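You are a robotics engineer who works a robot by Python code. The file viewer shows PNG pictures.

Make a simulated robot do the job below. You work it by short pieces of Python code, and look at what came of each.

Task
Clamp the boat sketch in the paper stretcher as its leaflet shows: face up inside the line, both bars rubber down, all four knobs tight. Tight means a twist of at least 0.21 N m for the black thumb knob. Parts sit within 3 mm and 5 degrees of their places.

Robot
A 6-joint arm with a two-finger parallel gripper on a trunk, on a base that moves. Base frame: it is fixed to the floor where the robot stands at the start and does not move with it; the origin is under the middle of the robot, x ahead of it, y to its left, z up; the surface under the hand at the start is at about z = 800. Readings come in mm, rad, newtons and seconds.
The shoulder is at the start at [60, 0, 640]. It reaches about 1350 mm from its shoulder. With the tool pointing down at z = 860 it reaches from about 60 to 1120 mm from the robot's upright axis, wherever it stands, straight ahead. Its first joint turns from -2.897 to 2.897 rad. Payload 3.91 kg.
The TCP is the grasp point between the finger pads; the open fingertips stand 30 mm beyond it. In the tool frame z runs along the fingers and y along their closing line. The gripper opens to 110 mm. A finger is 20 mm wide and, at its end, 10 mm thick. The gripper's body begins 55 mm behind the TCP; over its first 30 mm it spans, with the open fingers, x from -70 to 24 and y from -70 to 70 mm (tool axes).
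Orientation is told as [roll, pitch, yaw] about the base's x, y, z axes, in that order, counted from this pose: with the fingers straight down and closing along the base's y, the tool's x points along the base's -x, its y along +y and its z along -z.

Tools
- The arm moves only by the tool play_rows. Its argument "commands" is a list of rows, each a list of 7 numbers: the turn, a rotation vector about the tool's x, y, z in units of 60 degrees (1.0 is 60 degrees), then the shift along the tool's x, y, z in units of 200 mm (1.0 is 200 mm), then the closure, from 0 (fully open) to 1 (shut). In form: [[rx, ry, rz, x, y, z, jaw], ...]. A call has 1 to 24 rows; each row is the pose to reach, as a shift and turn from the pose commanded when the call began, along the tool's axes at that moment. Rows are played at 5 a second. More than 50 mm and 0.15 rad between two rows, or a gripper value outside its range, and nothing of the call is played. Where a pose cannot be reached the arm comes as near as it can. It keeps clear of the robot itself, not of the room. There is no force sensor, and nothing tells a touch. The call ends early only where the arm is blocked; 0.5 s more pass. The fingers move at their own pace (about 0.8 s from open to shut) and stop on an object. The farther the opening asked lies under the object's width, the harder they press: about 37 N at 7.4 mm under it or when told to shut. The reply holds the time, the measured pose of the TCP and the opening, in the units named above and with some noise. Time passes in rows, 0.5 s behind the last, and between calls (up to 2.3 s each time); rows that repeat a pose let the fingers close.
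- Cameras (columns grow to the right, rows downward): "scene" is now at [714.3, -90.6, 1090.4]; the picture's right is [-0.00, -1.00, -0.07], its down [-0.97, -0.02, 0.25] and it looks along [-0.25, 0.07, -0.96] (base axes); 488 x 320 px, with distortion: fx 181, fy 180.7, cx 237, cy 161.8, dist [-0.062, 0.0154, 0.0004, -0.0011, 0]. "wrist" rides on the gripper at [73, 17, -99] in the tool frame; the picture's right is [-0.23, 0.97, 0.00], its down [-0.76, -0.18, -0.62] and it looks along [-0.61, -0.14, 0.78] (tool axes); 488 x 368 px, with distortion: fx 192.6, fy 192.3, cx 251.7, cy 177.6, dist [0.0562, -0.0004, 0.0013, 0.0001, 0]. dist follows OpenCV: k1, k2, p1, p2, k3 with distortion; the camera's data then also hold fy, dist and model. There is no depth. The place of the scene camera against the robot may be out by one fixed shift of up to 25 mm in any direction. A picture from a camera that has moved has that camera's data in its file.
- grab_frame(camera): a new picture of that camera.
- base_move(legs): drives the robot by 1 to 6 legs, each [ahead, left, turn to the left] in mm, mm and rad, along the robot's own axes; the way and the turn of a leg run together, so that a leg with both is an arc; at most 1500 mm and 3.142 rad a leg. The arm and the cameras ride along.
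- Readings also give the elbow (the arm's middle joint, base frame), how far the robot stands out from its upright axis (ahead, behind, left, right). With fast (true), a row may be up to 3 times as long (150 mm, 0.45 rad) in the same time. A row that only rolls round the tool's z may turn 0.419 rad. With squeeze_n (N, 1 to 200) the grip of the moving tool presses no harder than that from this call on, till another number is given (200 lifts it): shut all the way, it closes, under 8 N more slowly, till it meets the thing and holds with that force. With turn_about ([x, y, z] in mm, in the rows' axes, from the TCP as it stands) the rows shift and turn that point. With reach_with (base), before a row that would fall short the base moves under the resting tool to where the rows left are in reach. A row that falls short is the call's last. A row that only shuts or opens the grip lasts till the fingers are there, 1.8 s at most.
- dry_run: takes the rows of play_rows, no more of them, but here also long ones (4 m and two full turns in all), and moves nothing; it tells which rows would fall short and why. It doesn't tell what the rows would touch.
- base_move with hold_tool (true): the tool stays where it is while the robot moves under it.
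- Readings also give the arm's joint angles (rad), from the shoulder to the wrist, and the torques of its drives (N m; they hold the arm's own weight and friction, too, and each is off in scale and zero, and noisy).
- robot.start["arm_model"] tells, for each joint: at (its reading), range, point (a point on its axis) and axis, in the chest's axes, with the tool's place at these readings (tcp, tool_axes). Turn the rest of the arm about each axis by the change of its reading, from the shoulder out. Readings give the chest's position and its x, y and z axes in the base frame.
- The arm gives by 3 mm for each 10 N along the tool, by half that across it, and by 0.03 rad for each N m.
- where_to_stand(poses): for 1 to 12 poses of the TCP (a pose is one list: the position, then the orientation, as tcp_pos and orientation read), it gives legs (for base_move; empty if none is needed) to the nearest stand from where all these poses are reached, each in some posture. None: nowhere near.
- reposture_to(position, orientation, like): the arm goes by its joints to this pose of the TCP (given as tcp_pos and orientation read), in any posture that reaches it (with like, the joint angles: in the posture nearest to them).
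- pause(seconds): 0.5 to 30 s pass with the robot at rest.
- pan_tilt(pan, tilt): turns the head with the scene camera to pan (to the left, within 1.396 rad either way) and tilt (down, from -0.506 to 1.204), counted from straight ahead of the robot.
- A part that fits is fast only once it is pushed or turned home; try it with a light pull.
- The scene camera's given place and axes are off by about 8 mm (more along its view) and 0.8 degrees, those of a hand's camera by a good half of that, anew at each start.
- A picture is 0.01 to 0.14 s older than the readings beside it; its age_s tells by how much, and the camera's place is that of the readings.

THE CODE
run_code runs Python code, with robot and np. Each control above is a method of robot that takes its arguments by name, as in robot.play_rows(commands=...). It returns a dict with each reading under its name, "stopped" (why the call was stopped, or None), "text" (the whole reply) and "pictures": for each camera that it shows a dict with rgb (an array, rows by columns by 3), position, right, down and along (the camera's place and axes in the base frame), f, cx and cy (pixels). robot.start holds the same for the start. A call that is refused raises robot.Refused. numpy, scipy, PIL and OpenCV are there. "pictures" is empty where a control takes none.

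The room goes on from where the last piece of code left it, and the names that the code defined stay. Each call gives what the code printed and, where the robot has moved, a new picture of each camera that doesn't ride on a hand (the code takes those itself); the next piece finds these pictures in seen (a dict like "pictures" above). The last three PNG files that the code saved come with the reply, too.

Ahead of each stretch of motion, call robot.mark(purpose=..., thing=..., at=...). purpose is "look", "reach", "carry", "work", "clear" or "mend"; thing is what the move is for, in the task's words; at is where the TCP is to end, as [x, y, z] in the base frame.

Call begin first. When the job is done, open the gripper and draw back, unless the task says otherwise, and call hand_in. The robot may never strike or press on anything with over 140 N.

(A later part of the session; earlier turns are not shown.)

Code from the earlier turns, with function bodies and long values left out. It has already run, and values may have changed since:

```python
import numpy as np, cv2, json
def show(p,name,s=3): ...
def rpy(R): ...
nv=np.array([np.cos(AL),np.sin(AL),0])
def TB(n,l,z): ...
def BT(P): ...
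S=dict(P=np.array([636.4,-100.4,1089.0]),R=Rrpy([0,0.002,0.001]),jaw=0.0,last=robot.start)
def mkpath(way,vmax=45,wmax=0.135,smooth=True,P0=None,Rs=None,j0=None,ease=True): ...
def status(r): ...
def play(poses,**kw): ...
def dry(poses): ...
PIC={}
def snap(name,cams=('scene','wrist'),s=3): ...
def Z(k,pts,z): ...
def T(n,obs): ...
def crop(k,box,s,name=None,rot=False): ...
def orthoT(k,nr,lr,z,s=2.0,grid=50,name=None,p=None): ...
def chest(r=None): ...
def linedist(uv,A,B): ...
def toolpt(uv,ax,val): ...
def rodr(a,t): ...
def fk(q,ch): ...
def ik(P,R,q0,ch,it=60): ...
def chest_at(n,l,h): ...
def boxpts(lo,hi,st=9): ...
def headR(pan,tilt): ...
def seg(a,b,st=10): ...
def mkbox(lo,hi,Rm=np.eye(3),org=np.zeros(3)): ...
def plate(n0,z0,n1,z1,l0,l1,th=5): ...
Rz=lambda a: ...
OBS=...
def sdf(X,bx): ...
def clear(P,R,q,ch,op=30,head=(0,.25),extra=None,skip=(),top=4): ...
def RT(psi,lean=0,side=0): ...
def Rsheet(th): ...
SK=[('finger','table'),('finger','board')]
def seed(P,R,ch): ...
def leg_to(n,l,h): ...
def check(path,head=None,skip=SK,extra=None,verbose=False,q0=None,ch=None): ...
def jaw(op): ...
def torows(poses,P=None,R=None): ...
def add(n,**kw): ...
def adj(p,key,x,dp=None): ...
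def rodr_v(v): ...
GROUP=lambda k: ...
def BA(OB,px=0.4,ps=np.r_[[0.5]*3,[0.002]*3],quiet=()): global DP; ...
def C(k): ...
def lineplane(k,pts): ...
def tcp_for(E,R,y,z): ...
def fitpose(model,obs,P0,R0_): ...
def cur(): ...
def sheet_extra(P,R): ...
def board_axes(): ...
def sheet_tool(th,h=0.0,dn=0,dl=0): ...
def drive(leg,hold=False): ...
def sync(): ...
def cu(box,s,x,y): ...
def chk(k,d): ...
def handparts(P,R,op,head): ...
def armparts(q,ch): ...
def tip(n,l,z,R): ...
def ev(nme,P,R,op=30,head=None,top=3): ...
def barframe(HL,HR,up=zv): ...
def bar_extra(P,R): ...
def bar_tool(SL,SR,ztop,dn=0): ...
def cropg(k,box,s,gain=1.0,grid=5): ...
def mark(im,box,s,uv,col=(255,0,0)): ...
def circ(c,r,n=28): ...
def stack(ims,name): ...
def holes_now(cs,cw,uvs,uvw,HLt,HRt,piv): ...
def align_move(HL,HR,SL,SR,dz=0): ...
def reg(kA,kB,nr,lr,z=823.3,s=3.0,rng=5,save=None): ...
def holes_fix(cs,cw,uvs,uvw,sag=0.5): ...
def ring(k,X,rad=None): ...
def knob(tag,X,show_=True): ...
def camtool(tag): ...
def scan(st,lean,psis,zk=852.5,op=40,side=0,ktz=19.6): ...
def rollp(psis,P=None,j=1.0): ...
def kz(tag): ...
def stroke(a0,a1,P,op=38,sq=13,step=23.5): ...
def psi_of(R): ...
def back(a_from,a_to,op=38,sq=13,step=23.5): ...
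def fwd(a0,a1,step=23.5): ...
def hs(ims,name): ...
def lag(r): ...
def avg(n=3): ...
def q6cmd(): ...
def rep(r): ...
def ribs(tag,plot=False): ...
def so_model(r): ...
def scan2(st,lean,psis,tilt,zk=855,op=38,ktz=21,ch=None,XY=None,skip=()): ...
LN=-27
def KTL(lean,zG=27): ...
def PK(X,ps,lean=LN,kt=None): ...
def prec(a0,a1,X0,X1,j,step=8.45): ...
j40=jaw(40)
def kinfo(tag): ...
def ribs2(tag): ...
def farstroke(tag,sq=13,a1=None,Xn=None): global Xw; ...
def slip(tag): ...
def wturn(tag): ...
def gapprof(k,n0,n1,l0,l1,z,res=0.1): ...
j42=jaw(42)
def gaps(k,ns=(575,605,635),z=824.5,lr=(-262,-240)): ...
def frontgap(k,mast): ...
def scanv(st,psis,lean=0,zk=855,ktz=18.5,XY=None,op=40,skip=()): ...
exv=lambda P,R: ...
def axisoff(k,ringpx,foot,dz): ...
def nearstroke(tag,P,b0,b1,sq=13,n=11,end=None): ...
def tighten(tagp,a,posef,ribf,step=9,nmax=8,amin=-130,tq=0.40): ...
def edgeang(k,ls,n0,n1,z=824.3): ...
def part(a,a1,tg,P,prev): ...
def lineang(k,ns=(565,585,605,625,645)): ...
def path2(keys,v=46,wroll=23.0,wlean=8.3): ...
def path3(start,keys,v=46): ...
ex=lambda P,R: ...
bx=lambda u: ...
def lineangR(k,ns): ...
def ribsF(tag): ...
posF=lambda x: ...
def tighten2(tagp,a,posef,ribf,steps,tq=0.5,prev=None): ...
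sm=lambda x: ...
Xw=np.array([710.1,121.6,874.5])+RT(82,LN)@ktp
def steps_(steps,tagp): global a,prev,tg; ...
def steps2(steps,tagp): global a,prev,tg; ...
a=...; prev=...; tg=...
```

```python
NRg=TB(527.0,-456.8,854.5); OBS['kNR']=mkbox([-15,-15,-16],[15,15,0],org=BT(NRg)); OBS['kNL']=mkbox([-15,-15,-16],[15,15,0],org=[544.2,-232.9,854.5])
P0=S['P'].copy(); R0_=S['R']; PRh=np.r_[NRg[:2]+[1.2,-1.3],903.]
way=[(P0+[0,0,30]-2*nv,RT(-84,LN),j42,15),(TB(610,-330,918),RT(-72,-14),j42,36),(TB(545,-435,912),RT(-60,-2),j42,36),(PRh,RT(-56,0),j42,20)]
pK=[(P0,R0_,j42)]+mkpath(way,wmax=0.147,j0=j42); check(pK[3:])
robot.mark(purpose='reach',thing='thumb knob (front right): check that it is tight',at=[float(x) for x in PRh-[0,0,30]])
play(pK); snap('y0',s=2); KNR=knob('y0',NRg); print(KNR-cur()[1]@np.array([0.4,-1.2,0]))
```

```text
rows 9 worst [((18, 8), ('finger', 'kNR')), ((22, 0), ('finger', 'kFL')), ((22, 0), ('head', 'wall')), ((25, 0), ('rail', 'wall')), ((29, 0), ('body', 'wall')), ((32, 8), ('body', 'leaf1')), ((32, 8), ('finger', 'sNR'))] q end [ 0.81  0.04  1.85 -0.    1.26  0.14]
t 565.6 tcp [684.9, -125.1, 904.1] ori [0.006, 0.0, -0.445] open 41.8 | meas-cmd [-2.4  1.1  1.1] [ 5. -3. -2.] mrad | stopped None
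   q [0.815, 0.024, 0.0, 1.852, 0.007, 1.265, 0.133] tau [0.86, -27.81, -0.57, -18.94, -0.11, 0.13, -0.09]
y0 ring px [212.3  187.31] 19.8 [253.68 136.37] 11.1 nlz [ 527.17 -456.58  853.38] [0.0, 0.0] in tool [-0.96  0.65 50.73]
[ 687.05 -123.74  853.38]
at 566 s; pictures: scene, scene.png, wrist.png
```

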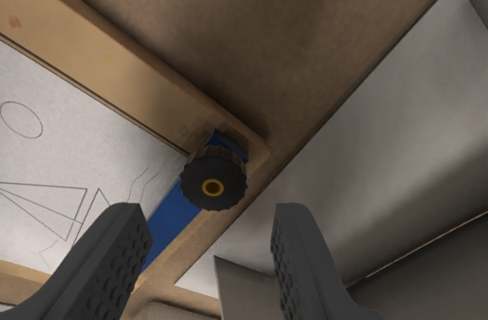

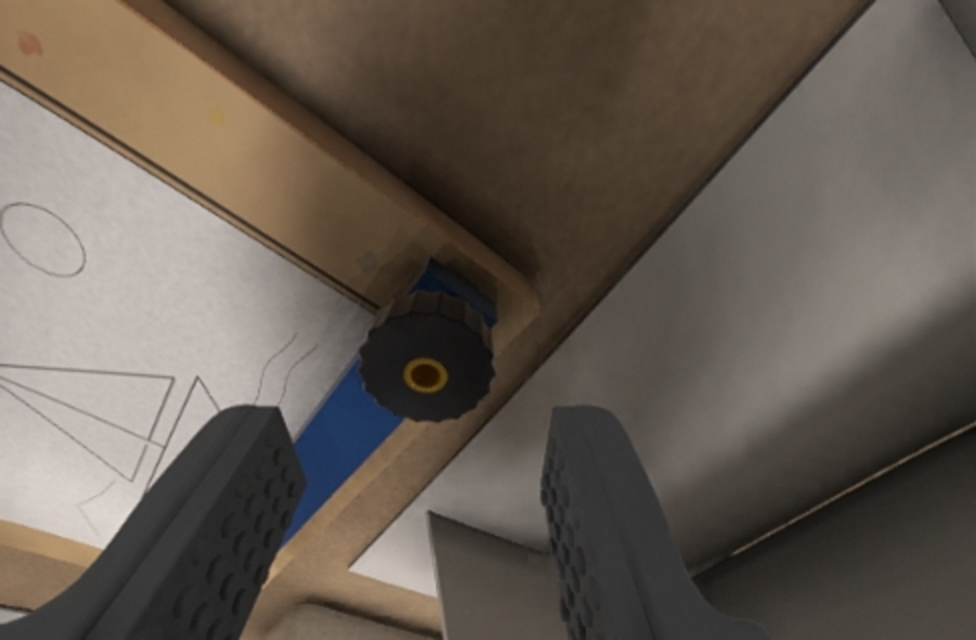

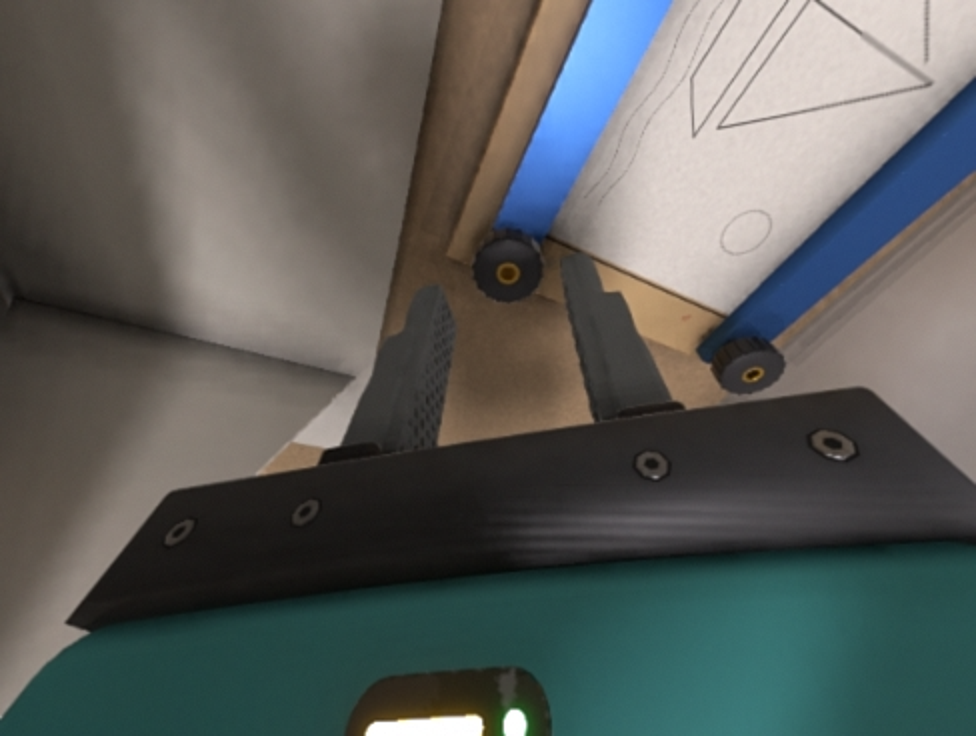

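```python
snap('y1',s=2)
print(S['P'],psi_of(S['R']),S['last']['tcp_pos'],S['last']['joint angles'],S['last']['opening'])
try:
    Y=knob('y1',np.array([687.0,-123.7,854.]))
    print(Y)
except Exception as e: print(e)
```

```text
[ 687.34 -126.22  903.  ] -56.0 [684.9, -125.1, 904.1] [0.815, 0.024, 0.0, 1.852, 0.007, 1.265, 0.133] 41.8
y1 ring px [212.33 187.32] 19.8 [253.67 136.36] 11.2 nlz [ 527.16 -456.58  853.37] [0.0, 0.0] in tool [-0.95  0.64 50.73]
[ 686.16 -124.65  853.37]
at 566 s; pictures: scene.png, wrist.png
```

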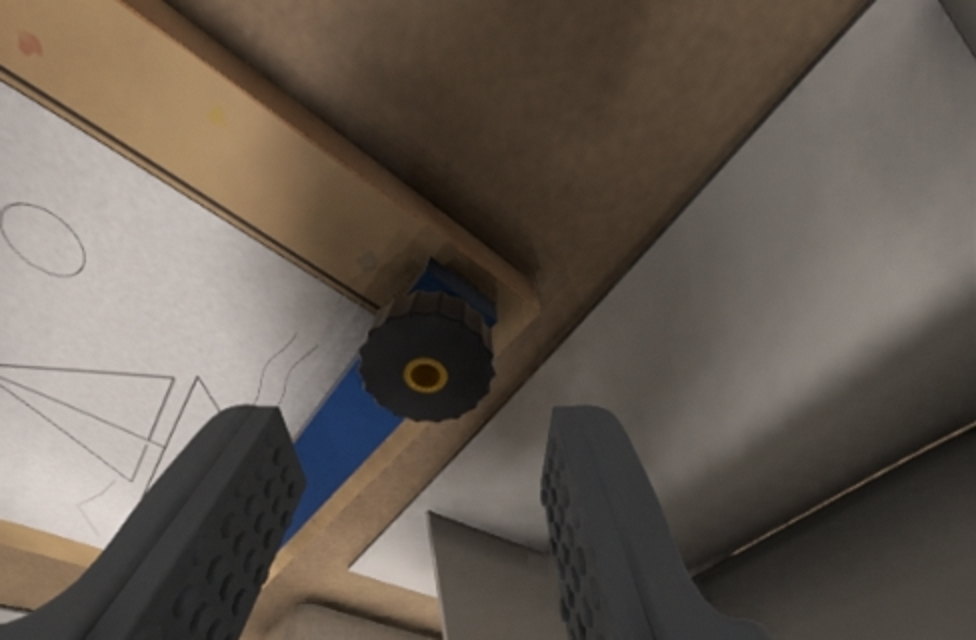

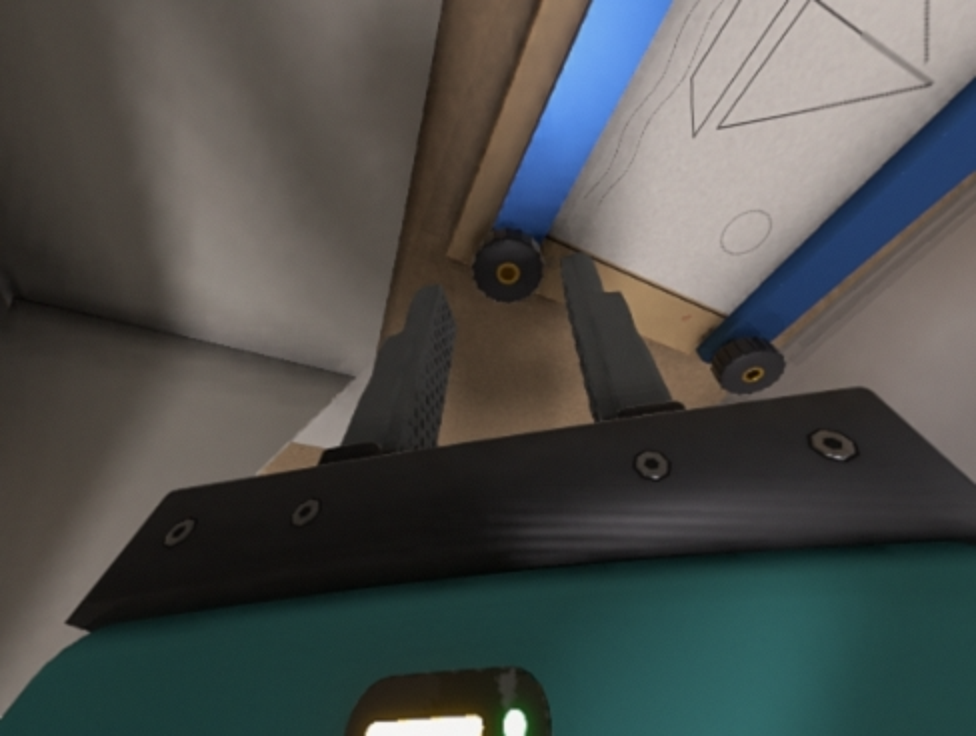

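```python
R=RT(-56)
alt=S['P']+R@(np.array([-0.95,0.64,50.73])-np.array([1.2,-0.8,19.]))
print(alt)
PN=np.array([688.6,-125.3,873.])
robot.mark(purpose='reach',thing='front-right black thumb knob',at=[686.5,-124.3,874])
path=mkpath([(PN,R,j42)],vmax=12)
r=play(path)
snap('y2',s=2); Y=knob('y2',np.array([686.2,-124.6,853.4])); rep(r)
```

```text
[ 689.9  -125.84  871.27]
t 566.6 tcp [688.0, -124.4, 874.5] ori [0.006, 0.0, -0.445] open 41.8 | meas-cmd [-0.6  0.9  1.5] [ 5. -3. -2.] mrad | stopped None
   q [0.812, 0.04, 0.0, 1.89, 0.005, 1.21, 0.136] tau [1.36, -28.52, 0.47, -18.65, -0.04, 0.09, -0.11]
y2 ring px [206.89 255.62] 24.9 [251.02 154.78] 12.9 nlz [ 526.8  -457.45  853.82] [0.5, 0.5] in tool [ 1.03 -1.93 20.66]
   psi -56 tau6 -0.01 lag 1.7 dq6 -5.5 open 41.8
at 567 s; pictures: scene, scene.png, wrist.png
```

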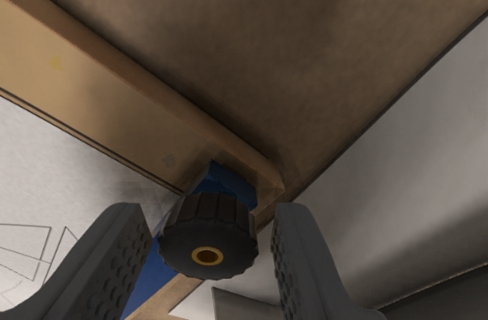

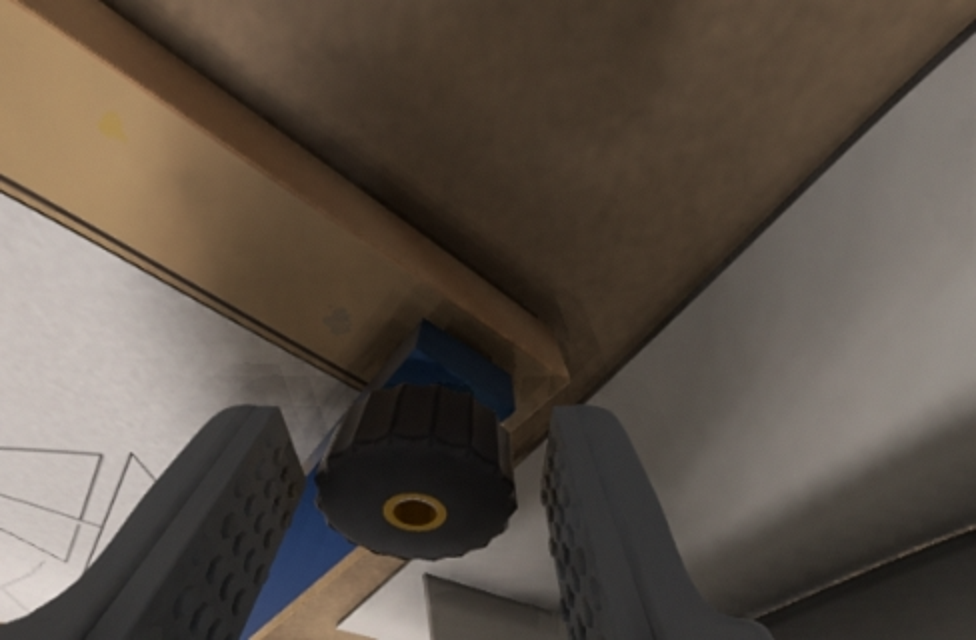

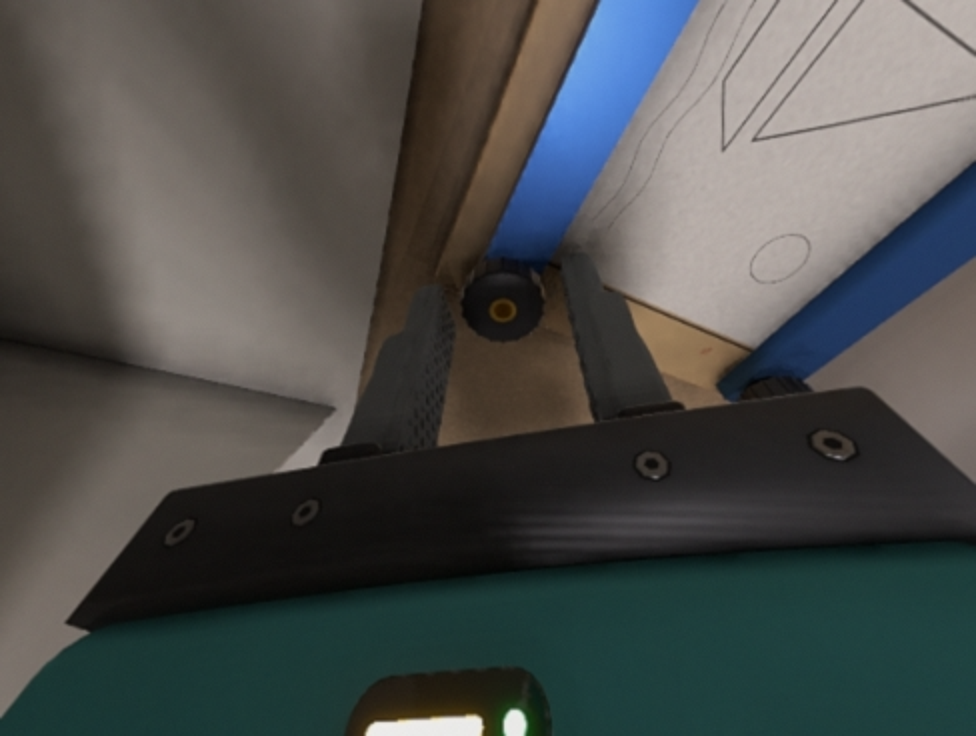

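```python
PN2=PN+R@np.array([0,-1.0,1.2])
robot.mark(purpose='work',thing='front-right black thumb knob (tighten)',at=[float(x) for x in np.round(PN2,1)])
r=play([(PN2,R,jaw(36)),(PN2,R,1.0),(PN2,R,1.0)],squeeze_n=200); rep(r)
snap('y3',s=0); Y=knob('y3',np.array([686.2,-124.6,853.6])); print(ribs('y3'))
tg,a=tighten2('y3',-56,lambda x:(PN2,RT(x),1.0),ribs,[13,13],tq=0.42)
snap('y4',s=2)
```

```text
t 567.4 tcp [687.3, -126.1, 872.1] ori [0.003, 0.003, -0.447] open 28.0 | meas-cmd [-0.9  0.1  0.3] [ 4.  1. -4.] mrad | stopped None
   q [0.813, 0.04, 0.0, 1.89, 0.005, 1.21, 0.134] tau [2.1, -26.35, 0.54, -18.19, -0.23, 0.12, -0.17]
   psi -56 tau6 -0.07 lag 3.7 dq6 -5.7 open 28.0
y3 ring px [203.87 258.45] 24.8 [252.1  155.15] 12.9 nlz [ 526.67 -456.84  853.65] [0.3, 0.3] in tool [ 1.65  0.21 18.46]
(np.float64(19.13994549074413), np.float64(0.8408122523512418), np.float64(1.2700568479684688))
t 568.5 tcp [686.6, -125.6, 873.3] ori [0.0, 0.005, -0.645] open 27.8 | meas-cmd [-1.6  0.6  1.5] [ 3.  4. 25.] mrad | stopped None
   q [0.812, 0.042, 0.0, 1.888, 0.003, 1.211, 0.337] tau [0.18, -27.67, -0.51, -17.69, 0.68, 0.23, 0.47]
   >> psi -69 tau6 0.56 lag -25.2 dq6 -30.2 knob turned 0.3 open 27.8
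at 568 s; pictures: scene, scene.png, wrist.png
```

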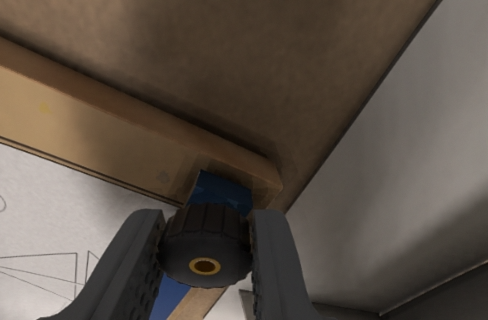

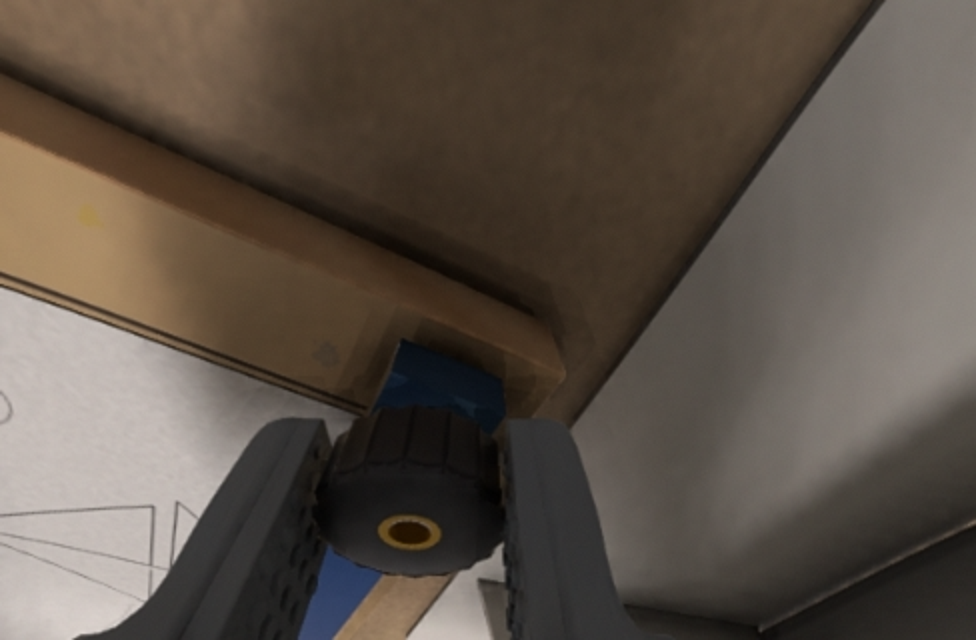

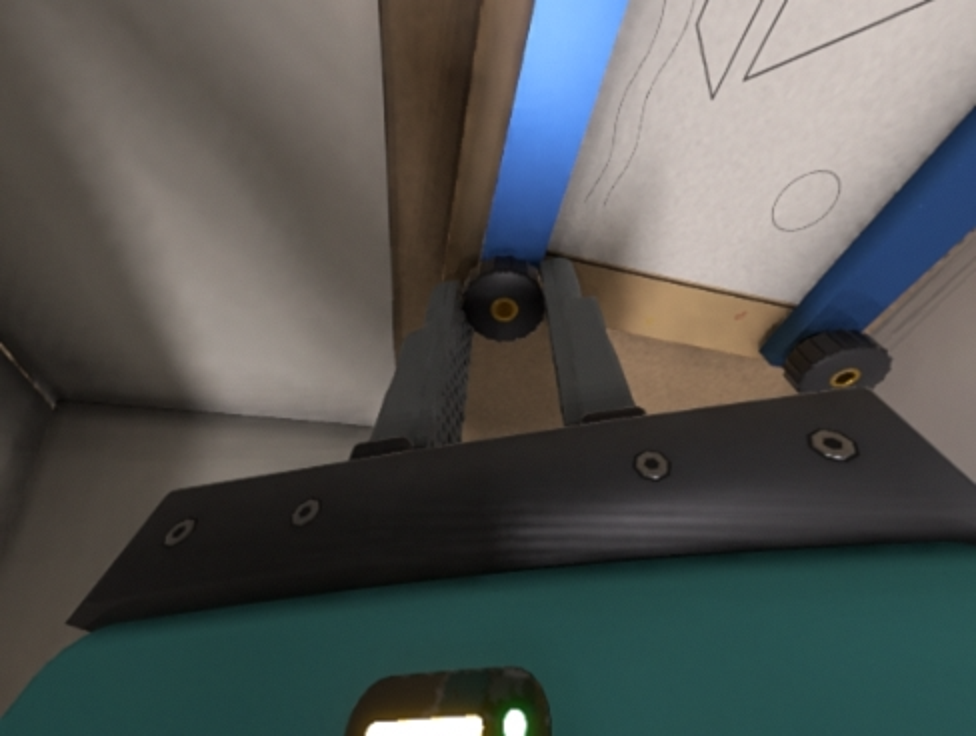

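```python
print(BT(S['P']), psi_of(S['R']))
Pu=PN2+np.array([0,0,45.])
for Pe,psi in [(TB(590,-360,1000),-69),(TB(590,-340,1000),-80),(TB(590,-320,1020),-90),(TB(600,-330,1000),-90)]:
    path=[(PN2,RT(-68),j42)]+mkpath([(Pu,RT(-68),j42,20),(Pe,RT(psi),jaw(60))],vmax=35,P0=PN2,Rs=RT(-68),j0=j42)
    print(BT(Pe),psi); check(path[3:])
print({k:v for k,v in OBS.items()} if isinstance(OBS,dict) else OBS, SK)
```

```text
[ 528.1  -458.94  871.8 ] -69.0
[ 590. -360. 1000.] -69
rows 5 worst [((28, 0), ('body', 'leaf1')), ((41, 0), ('finger', 'kNR')), ((45, 0), ('wcam', 'leaf1')), ((46, 1), ('rail', 'leaf1')), ((48, 0), ('flange', 'leaf1')), ((49, 0), ('wrist', 'leaf1')), ((77, 4), ('head', 'wall'))] q end [ 0.61 -0.02  1.73 -0.    1.43  0.56]
[ 590. -340. 1000.] -80
rows 5 worst [((29, 0), ('body', 'leaf1')), ((44, 0), ('finger', 'kNR')), ((46, 1), ('rail', 'leaf1')), ((48, 0), ('flange', 'leaf1')), ((48, 0), ('wcam', 'leaf1')), ((51, 0), ('wrist', 'leaf1')), ((79, 2), ('finger', 'leaf1'))] q end [ 0.58 -0.04  1.75 -0.    1.43  0.78]
[ 590. -320. 1020.] -90
rows 6 worst [((29, 0), ('body', 'leaf1')), ((43, 0), ('finger', 'kNR')), ((43, 1), ('rail', 'leaf1')), ((48, 0), ('flange', 'leaf1')), ((49, 0), ('wcam', 'leaf1')), ((50, 0), ('wrist', 'leaf1')), ((74, 2), ('finger', 'leaf1'))] q end [ 0.56 -0.06  1.73 -0.    1.47  0.99]
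[ 600. -330. 1000.] -90
rows 6 worst [((28, 0), ('body', 'leaf1')), ((39, 0), ('finger', 'kNR')), ((46, 1), ('rail', 'leaf1')), ((47, 0), ('flange', 'leaf1')), ((47, 0), ('wrist', 'leaf1')), ((48, 0), ('wcam', 'leaf1')), ((78, 5), ('wrist', 'wall'))] q end [ 0.56 -0.04  1.75 -0.    1.43  0.98]
{'leaf1': (array([ 360.65, -466.  ,  932.73]), array([[ 0.86,  0.  ,  0.51],
       [ 0.  ,  1.  ,  0.  ],
       [-0.51,  0.  ,  0.86]]), array([  2.5 , 211.  , 150.84])), 'leaf2': (array([616.66, 168.  , 933.24]), array([[ 0.86,  0.  ,  0.5 ],
       [ 0.  ,  1.  ,  0.  ],
       [-0.5 ,  0.  ,  0.86]]), array([  2.5 , 214.  , 152.13])), 'ribR': (array([ 423.77, -587.  ,  879.29]), array([[ 0.85,  0.  , -0.53],
       [ 0.  ,  1.  ,  0.  ],
       [ 0.53,  0.  ,  0.85]]), array([ 1.5 ,  5.  , 90.05])), 'ribL': (array([ 423.77, -340.  ,  879.29]), array([[ 0.85,  0.  , -0.53],
       [ 0.  ,  1.  ,  0.  ],
       [ 0.53,  0.  ,  0.85]]), array([ 1.5 ,  5.  , 90.05])), 'rib2': (array([678.77,  45.  , 879.29]), array([[ 0.85,  0.  , -0.53],
       [ 0.  ,  1.  ,  0.  ],
       [ 0.53,  0.  ,  0.85]]), array([ 1.5 ,  5.  , 90.05])), 'table': (array([ 499.29, -137.4 ,  767.5 ]), array([[ 1.  ,  0.03,  0.  ],
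       [-0.03,  1.  , -0.  ],
       [-0.  ,  0.  ,  1.  ]]), array([231.5, 657.5,  32.5])), 'wall': (array([ 801.36,   -1.51, 1250.  ]), array([[ 1.  ,  0.03,  0.  ],
       [-0.03,  1.  , -0.  ],
       [-0.  ,  0.  ,  1.  ]]), array([  50., 1200., 1250.])), 'wallR': (array([-101.1 , -851.04, 1250.  ]), array([[ 1.  ,  0.03,  0.  ],
       [-0.03,  1.  , -0.  ],
       [-0.  ,  0.  ,  1.  ]]), array([1250.,   50., 1250.])), 'fount': (array([ 396. , -140.5,  831. ]), array([[1., 0., 0.],
       [0., 1., 0.],
       [0., 0., 1.]]), array([101. ,  62.5,  31. ])), 'cup': (array([ 435. , -137.5,  879. ]), array([[1., 0., 0.],
       [0., 1., 0.],
       [0., 0., 1.]]), array([50. , 47.5, 19. ])), 'bottle': (array([ 335. , -133.5,  926. ]), array([[1., 0., 0.],
       [0., 1., 0.],
       [0., 0., 1.]]), array([37. , 38.5, 66. ])), 'board': (array([ 603.  , -353.  ,  811.75]), array([[ 1.  ,  0.03,  0.  ],
       [-0.03,  1.  , -0.  ],
       [-0.  ,  0.  ,  1.  ]]), array([ 89.5 , 129.5 ,  11.75])), 'tray': (array([402. , 366. , 812.5]), array([[ 0.87,  0.5 ,  0.  ],
       [-0.5 ,  0.87, -0.  ],
       [-0.  ,  0.  ,  1.  ]]), array([45. , 58. , 12.5])), 'rest': (array([387.5,  77.5, 810.5]), array([[1., 0., 0.],
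       [0., 1., 0.],
       [0., 0., 1.]]), array([52.5, 57.5, 10.5])), 'sNL': (array([ 539.8, -238.1,  832.5]), array([[1., 0., 0.],
       [0., 1., 0.],
       [0., 0., 1.]]), array([ 3. ,  3. , 10.5])), 'sFL': (array([ 671.2, -242.2,  832.5]), array([[1., 0., 0.],
       [0., 1., 0.],
       [0., 0., 1.]]), array([ 3. ,  3. , 10.5])), 'sNR': (array([ 532. , -459.4,  833.5]), array([[1., 0., 0.],
       [0., 1., 0.],
       [0., 0., 1.]]), array([ 3.,  3., 10.])), 'sFR': (array([ 663.7, -466.9,  833.5]), array([[1., 0., 0.],
       [0., 1., 0.],
       [0., 0., 1.]]), array([ 3.,  3., 10.])), 'bar1': (array([ 537. , -350.3,  830.3]), array([[ 1.  ,  0.03,  0.  ],
       [-0.03,  1.  , -0.  ],
       [-0.  ,  0.  ,  1.  ]]), array([ 11. , 124. ,   6.3])), 'bar2': (array([ 668.3, -354.3,  830.3]), array([[ 1.  ,  0.03,  0.  ],
       [-0.03,  1.  , -0.  ],
       [-0.  ,  0.  ,  1.  ]]), array([ 11. , 124. ,   6.3])), 'kNL': (array([ 544.2, -232.9,  846.5]), array([[1., 0., 0.],
       [0., 1., 0.],
       [0., 0., 1.]]), array([15., 15.,  8.])), 'kFL': (array([ 676.08, -241.92,  847.5 ]), array([[1., 0., 0.],
       [0., 1., 0.],
       [0., 0., 1.]]), array([15., 15.,  8.])), 'kNR': (array([ 527. , -456.8,  846.5]), array([[1., 0., 0.],
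       [0., 1., 0.],
       [0., 0., 1.]]), array([15., 15.,  8.])), 'kFR': (array([ 660.8, -466. ,  846.8]), array([[1., 0., 0.],
       [0., 1., 0.],
       [0., 0., 1.]]), array([15., 15.,  8.]))} [('finger', 'table'), ('finger', 'board')]
at 568 s; pictures: none, as the robot has not moved
```

```python
Pe=TB(590,-345,1000)
robot.mark(purpose='clear',thing='paper stretcher',at=[float(x) for x in np.round(Pe,1)])
path=[(PN2,RT(-67.5),j42),(PN2,RT(-67.5),j42)]
r=play(path)
if not r['stopped'] and r['opening']>36:
    path=mkpath([(Pu,RT(-67.5),j42,18),(Pe,RT(-80),jaw(60))],vmax=32)
    r=play(path)
snap('z0',s=3)
```

```text
t 568.9 tcp [686.7, -124.2, 871.6] ori [0.0, 0.005, -0.645] open 41.9 | meas-cmd [-1.5  2.  -0.2] [ 3.  4. -1.] mrad | stopped None
   q [0.812, 0.042, 0.0, 1.89, 0.002, 1.211, 0.339] tau [1.3, -28.65, 0.3, -18.99, -0.11, 0.36, -0.06]
t 571.2 tcp [681.6, 3.4, 1000.2] ori [-0.001, 0.0, -0.861] open 59.7 | meas-cmd [-1.9  0.   0.2] [-1.  1.  1.] mrad | stopped None
   q [0.599, -0.045, 0.0, 1.749, 0.002, 1.435, 0.766] tau [1.43, -23.74, 0.13, -19.72, -0.06, 0.44, -0.16]
at 571 s; pictures: scene, scene.png, wrist.png
```

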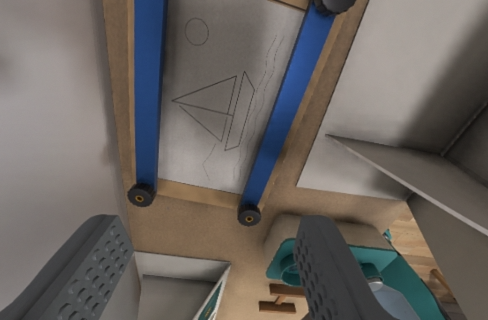

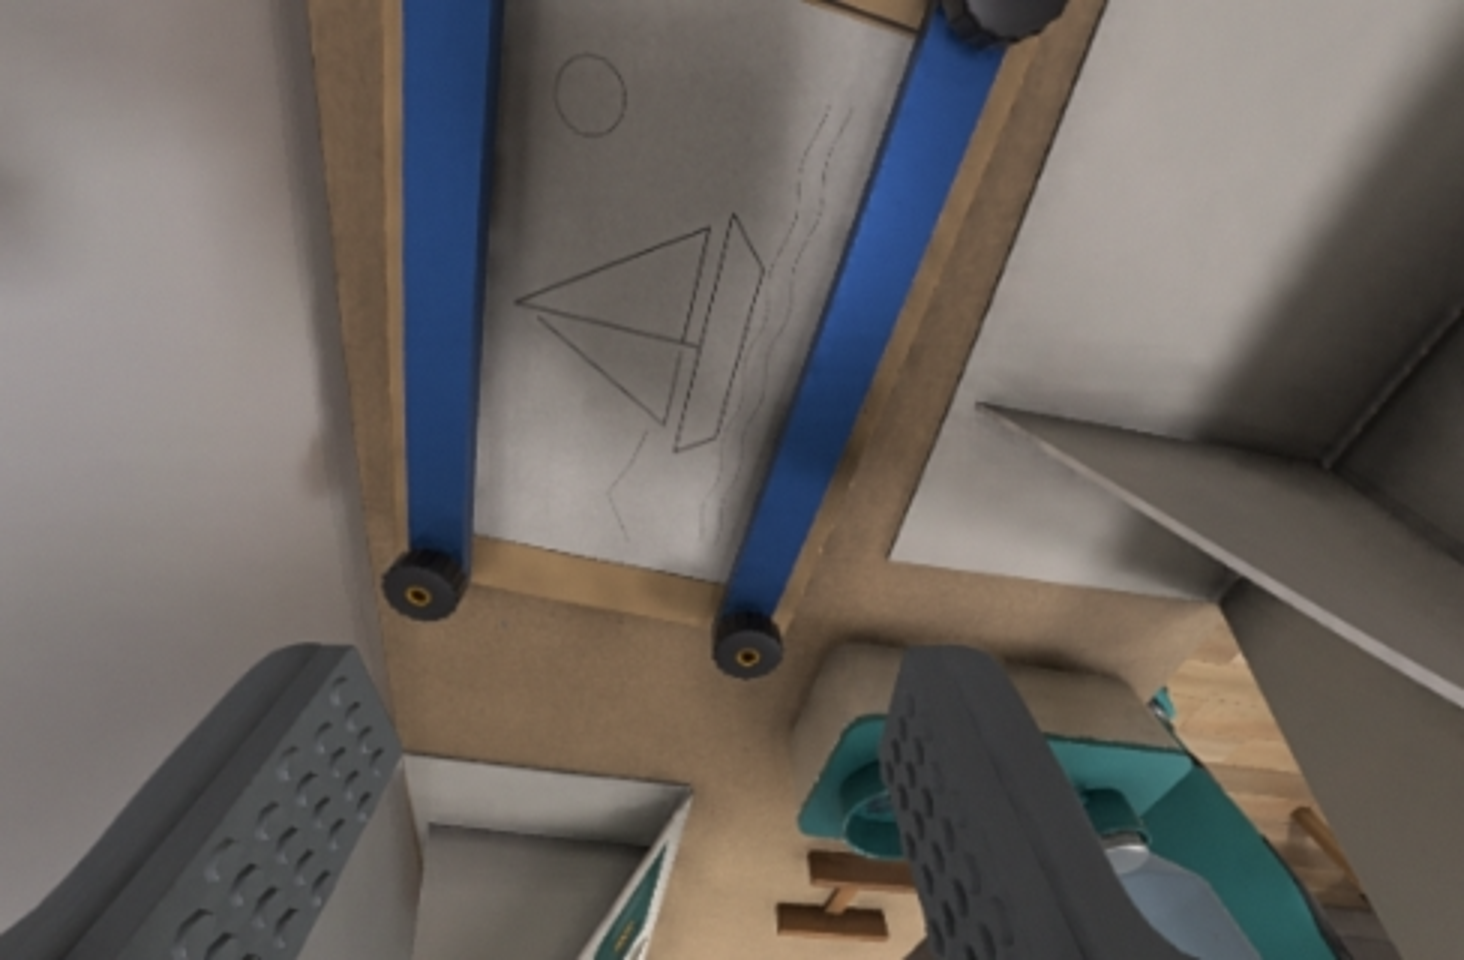

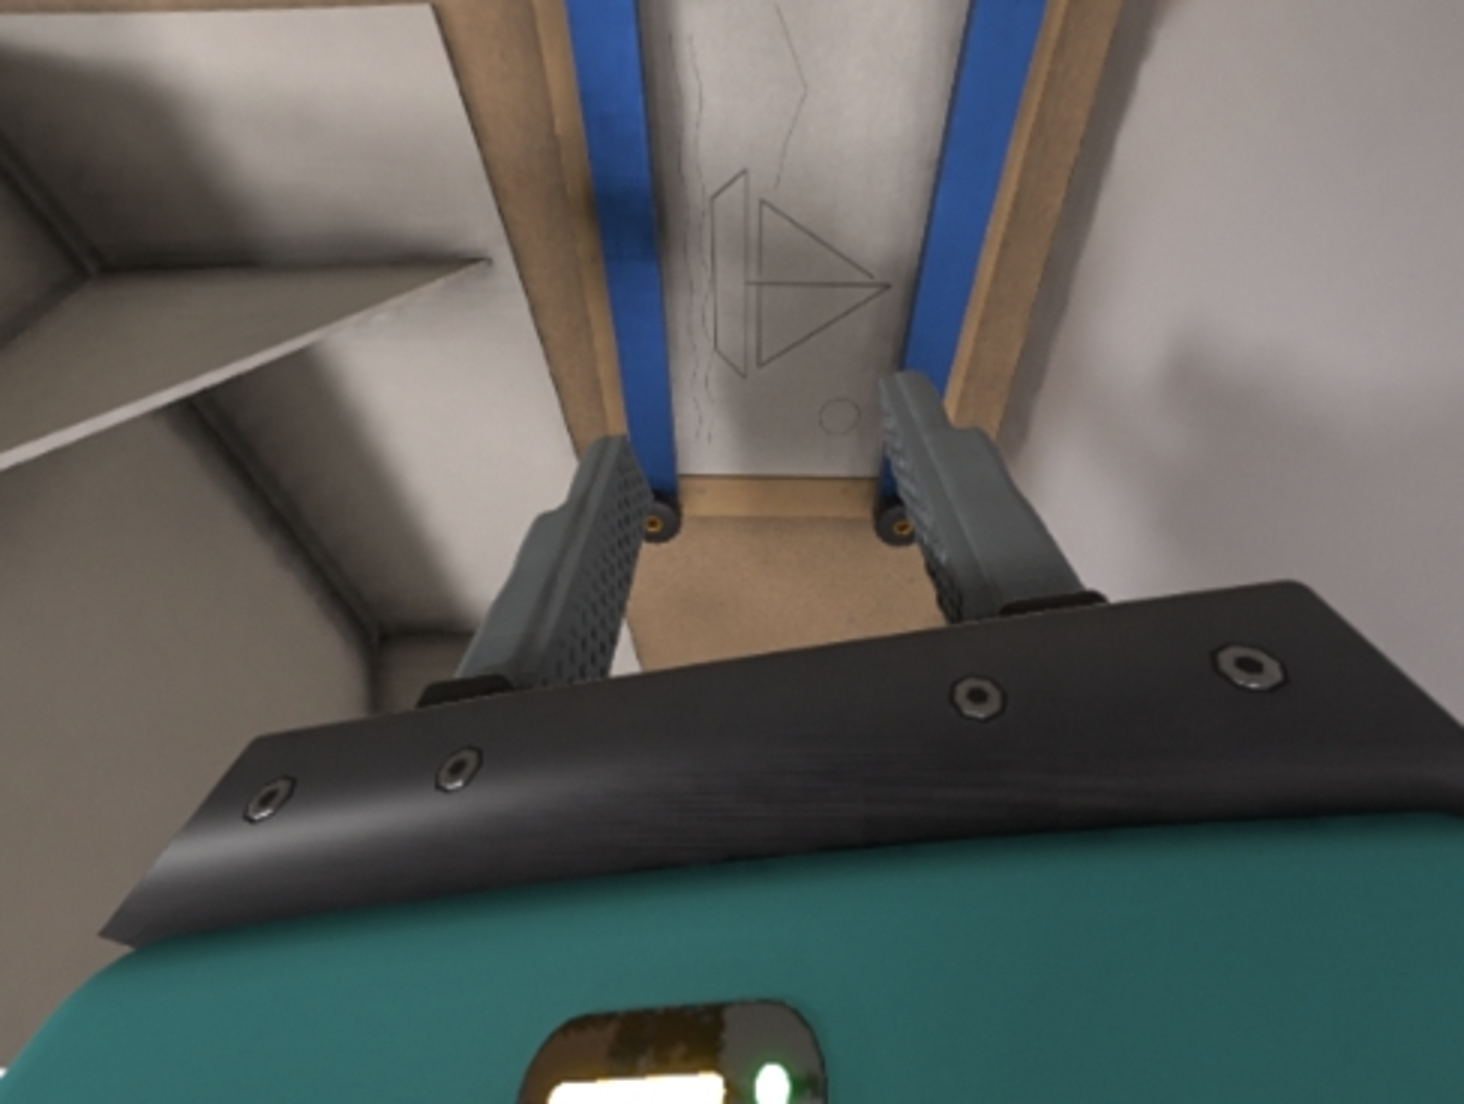

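```python
from PIL import Image
acc={'s':[], 'w':[]}
for i in range(6):
    snap('z1',s=0)
    for c in 'sw': acc[c].append(PIC['z1_'+c]['rgb'].astype(np.float32))
s=np.mean(acc['s'],0); w=np.mean(acc['w'],0)
def cr(a,b,k):
    x=a[b[1]:b[3],b[0]:b[2]]; x=np.clip(x*1.35,0,255).astype(np.uint8)
    return cv2.resize(x,None,fx=k,fy=k,interpolation=cv2.INTER_CUBIC)
Image.fromarray(cr(s,(120,165,275,235),8)).save('e1.png')
Image.fromarray(cr(s,(240,0,365,40),10)).save('e2.png')
Image.fromarray(cr(w,(205,140,315,190),11)).save('e3.png')
print(S['last']['opening'],S['last']['tcp_pos'])
```

```text
59.7 [681.6, 3.4, 1000.2]
at 571 s; pictures: e1.png, e2.png, e3.png
```

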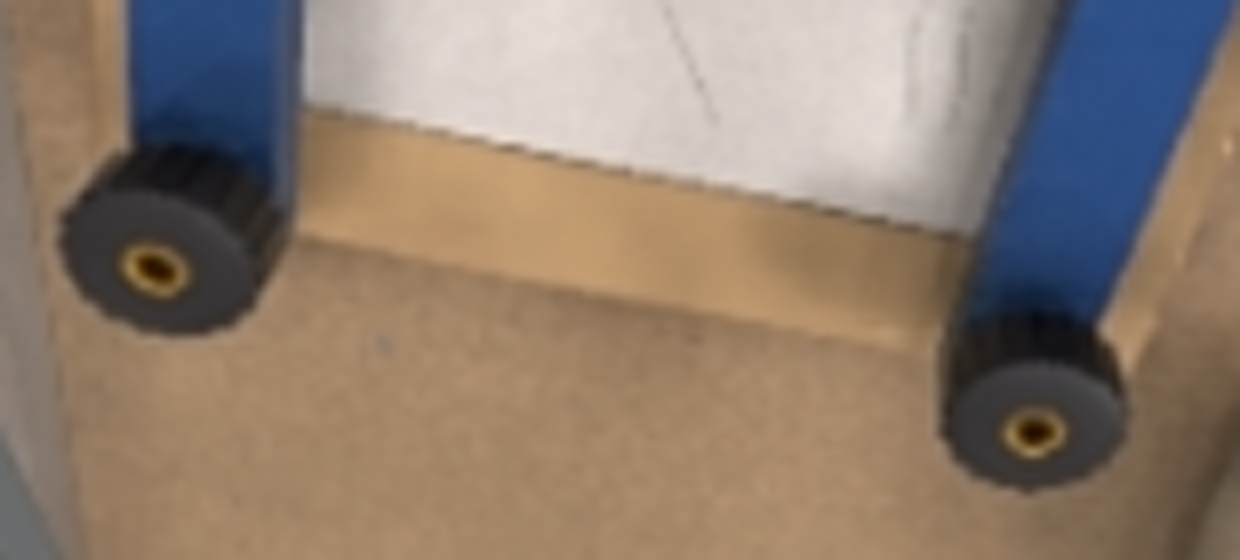

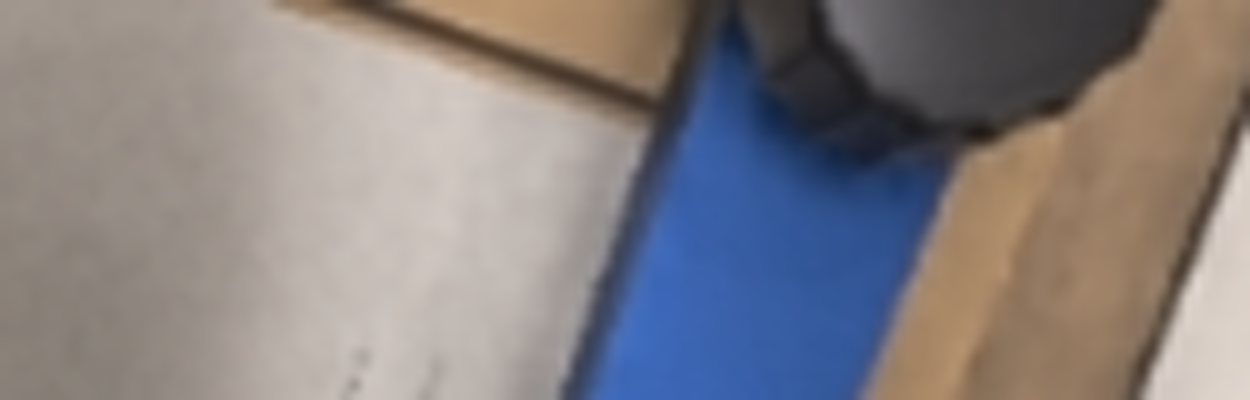

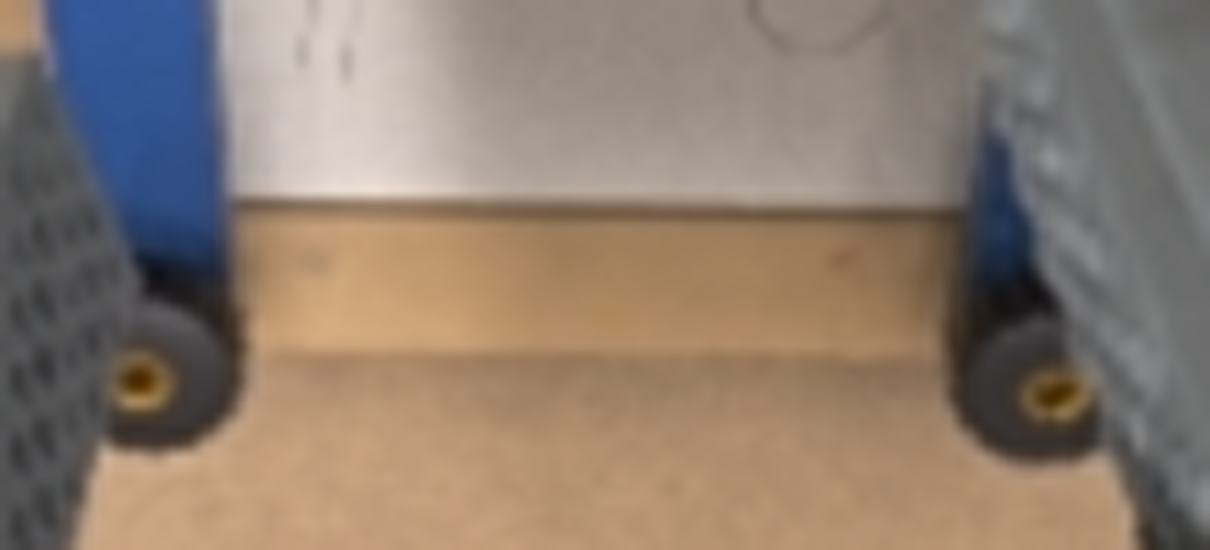

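Request:
hand_in()

```text
Handed in.
```

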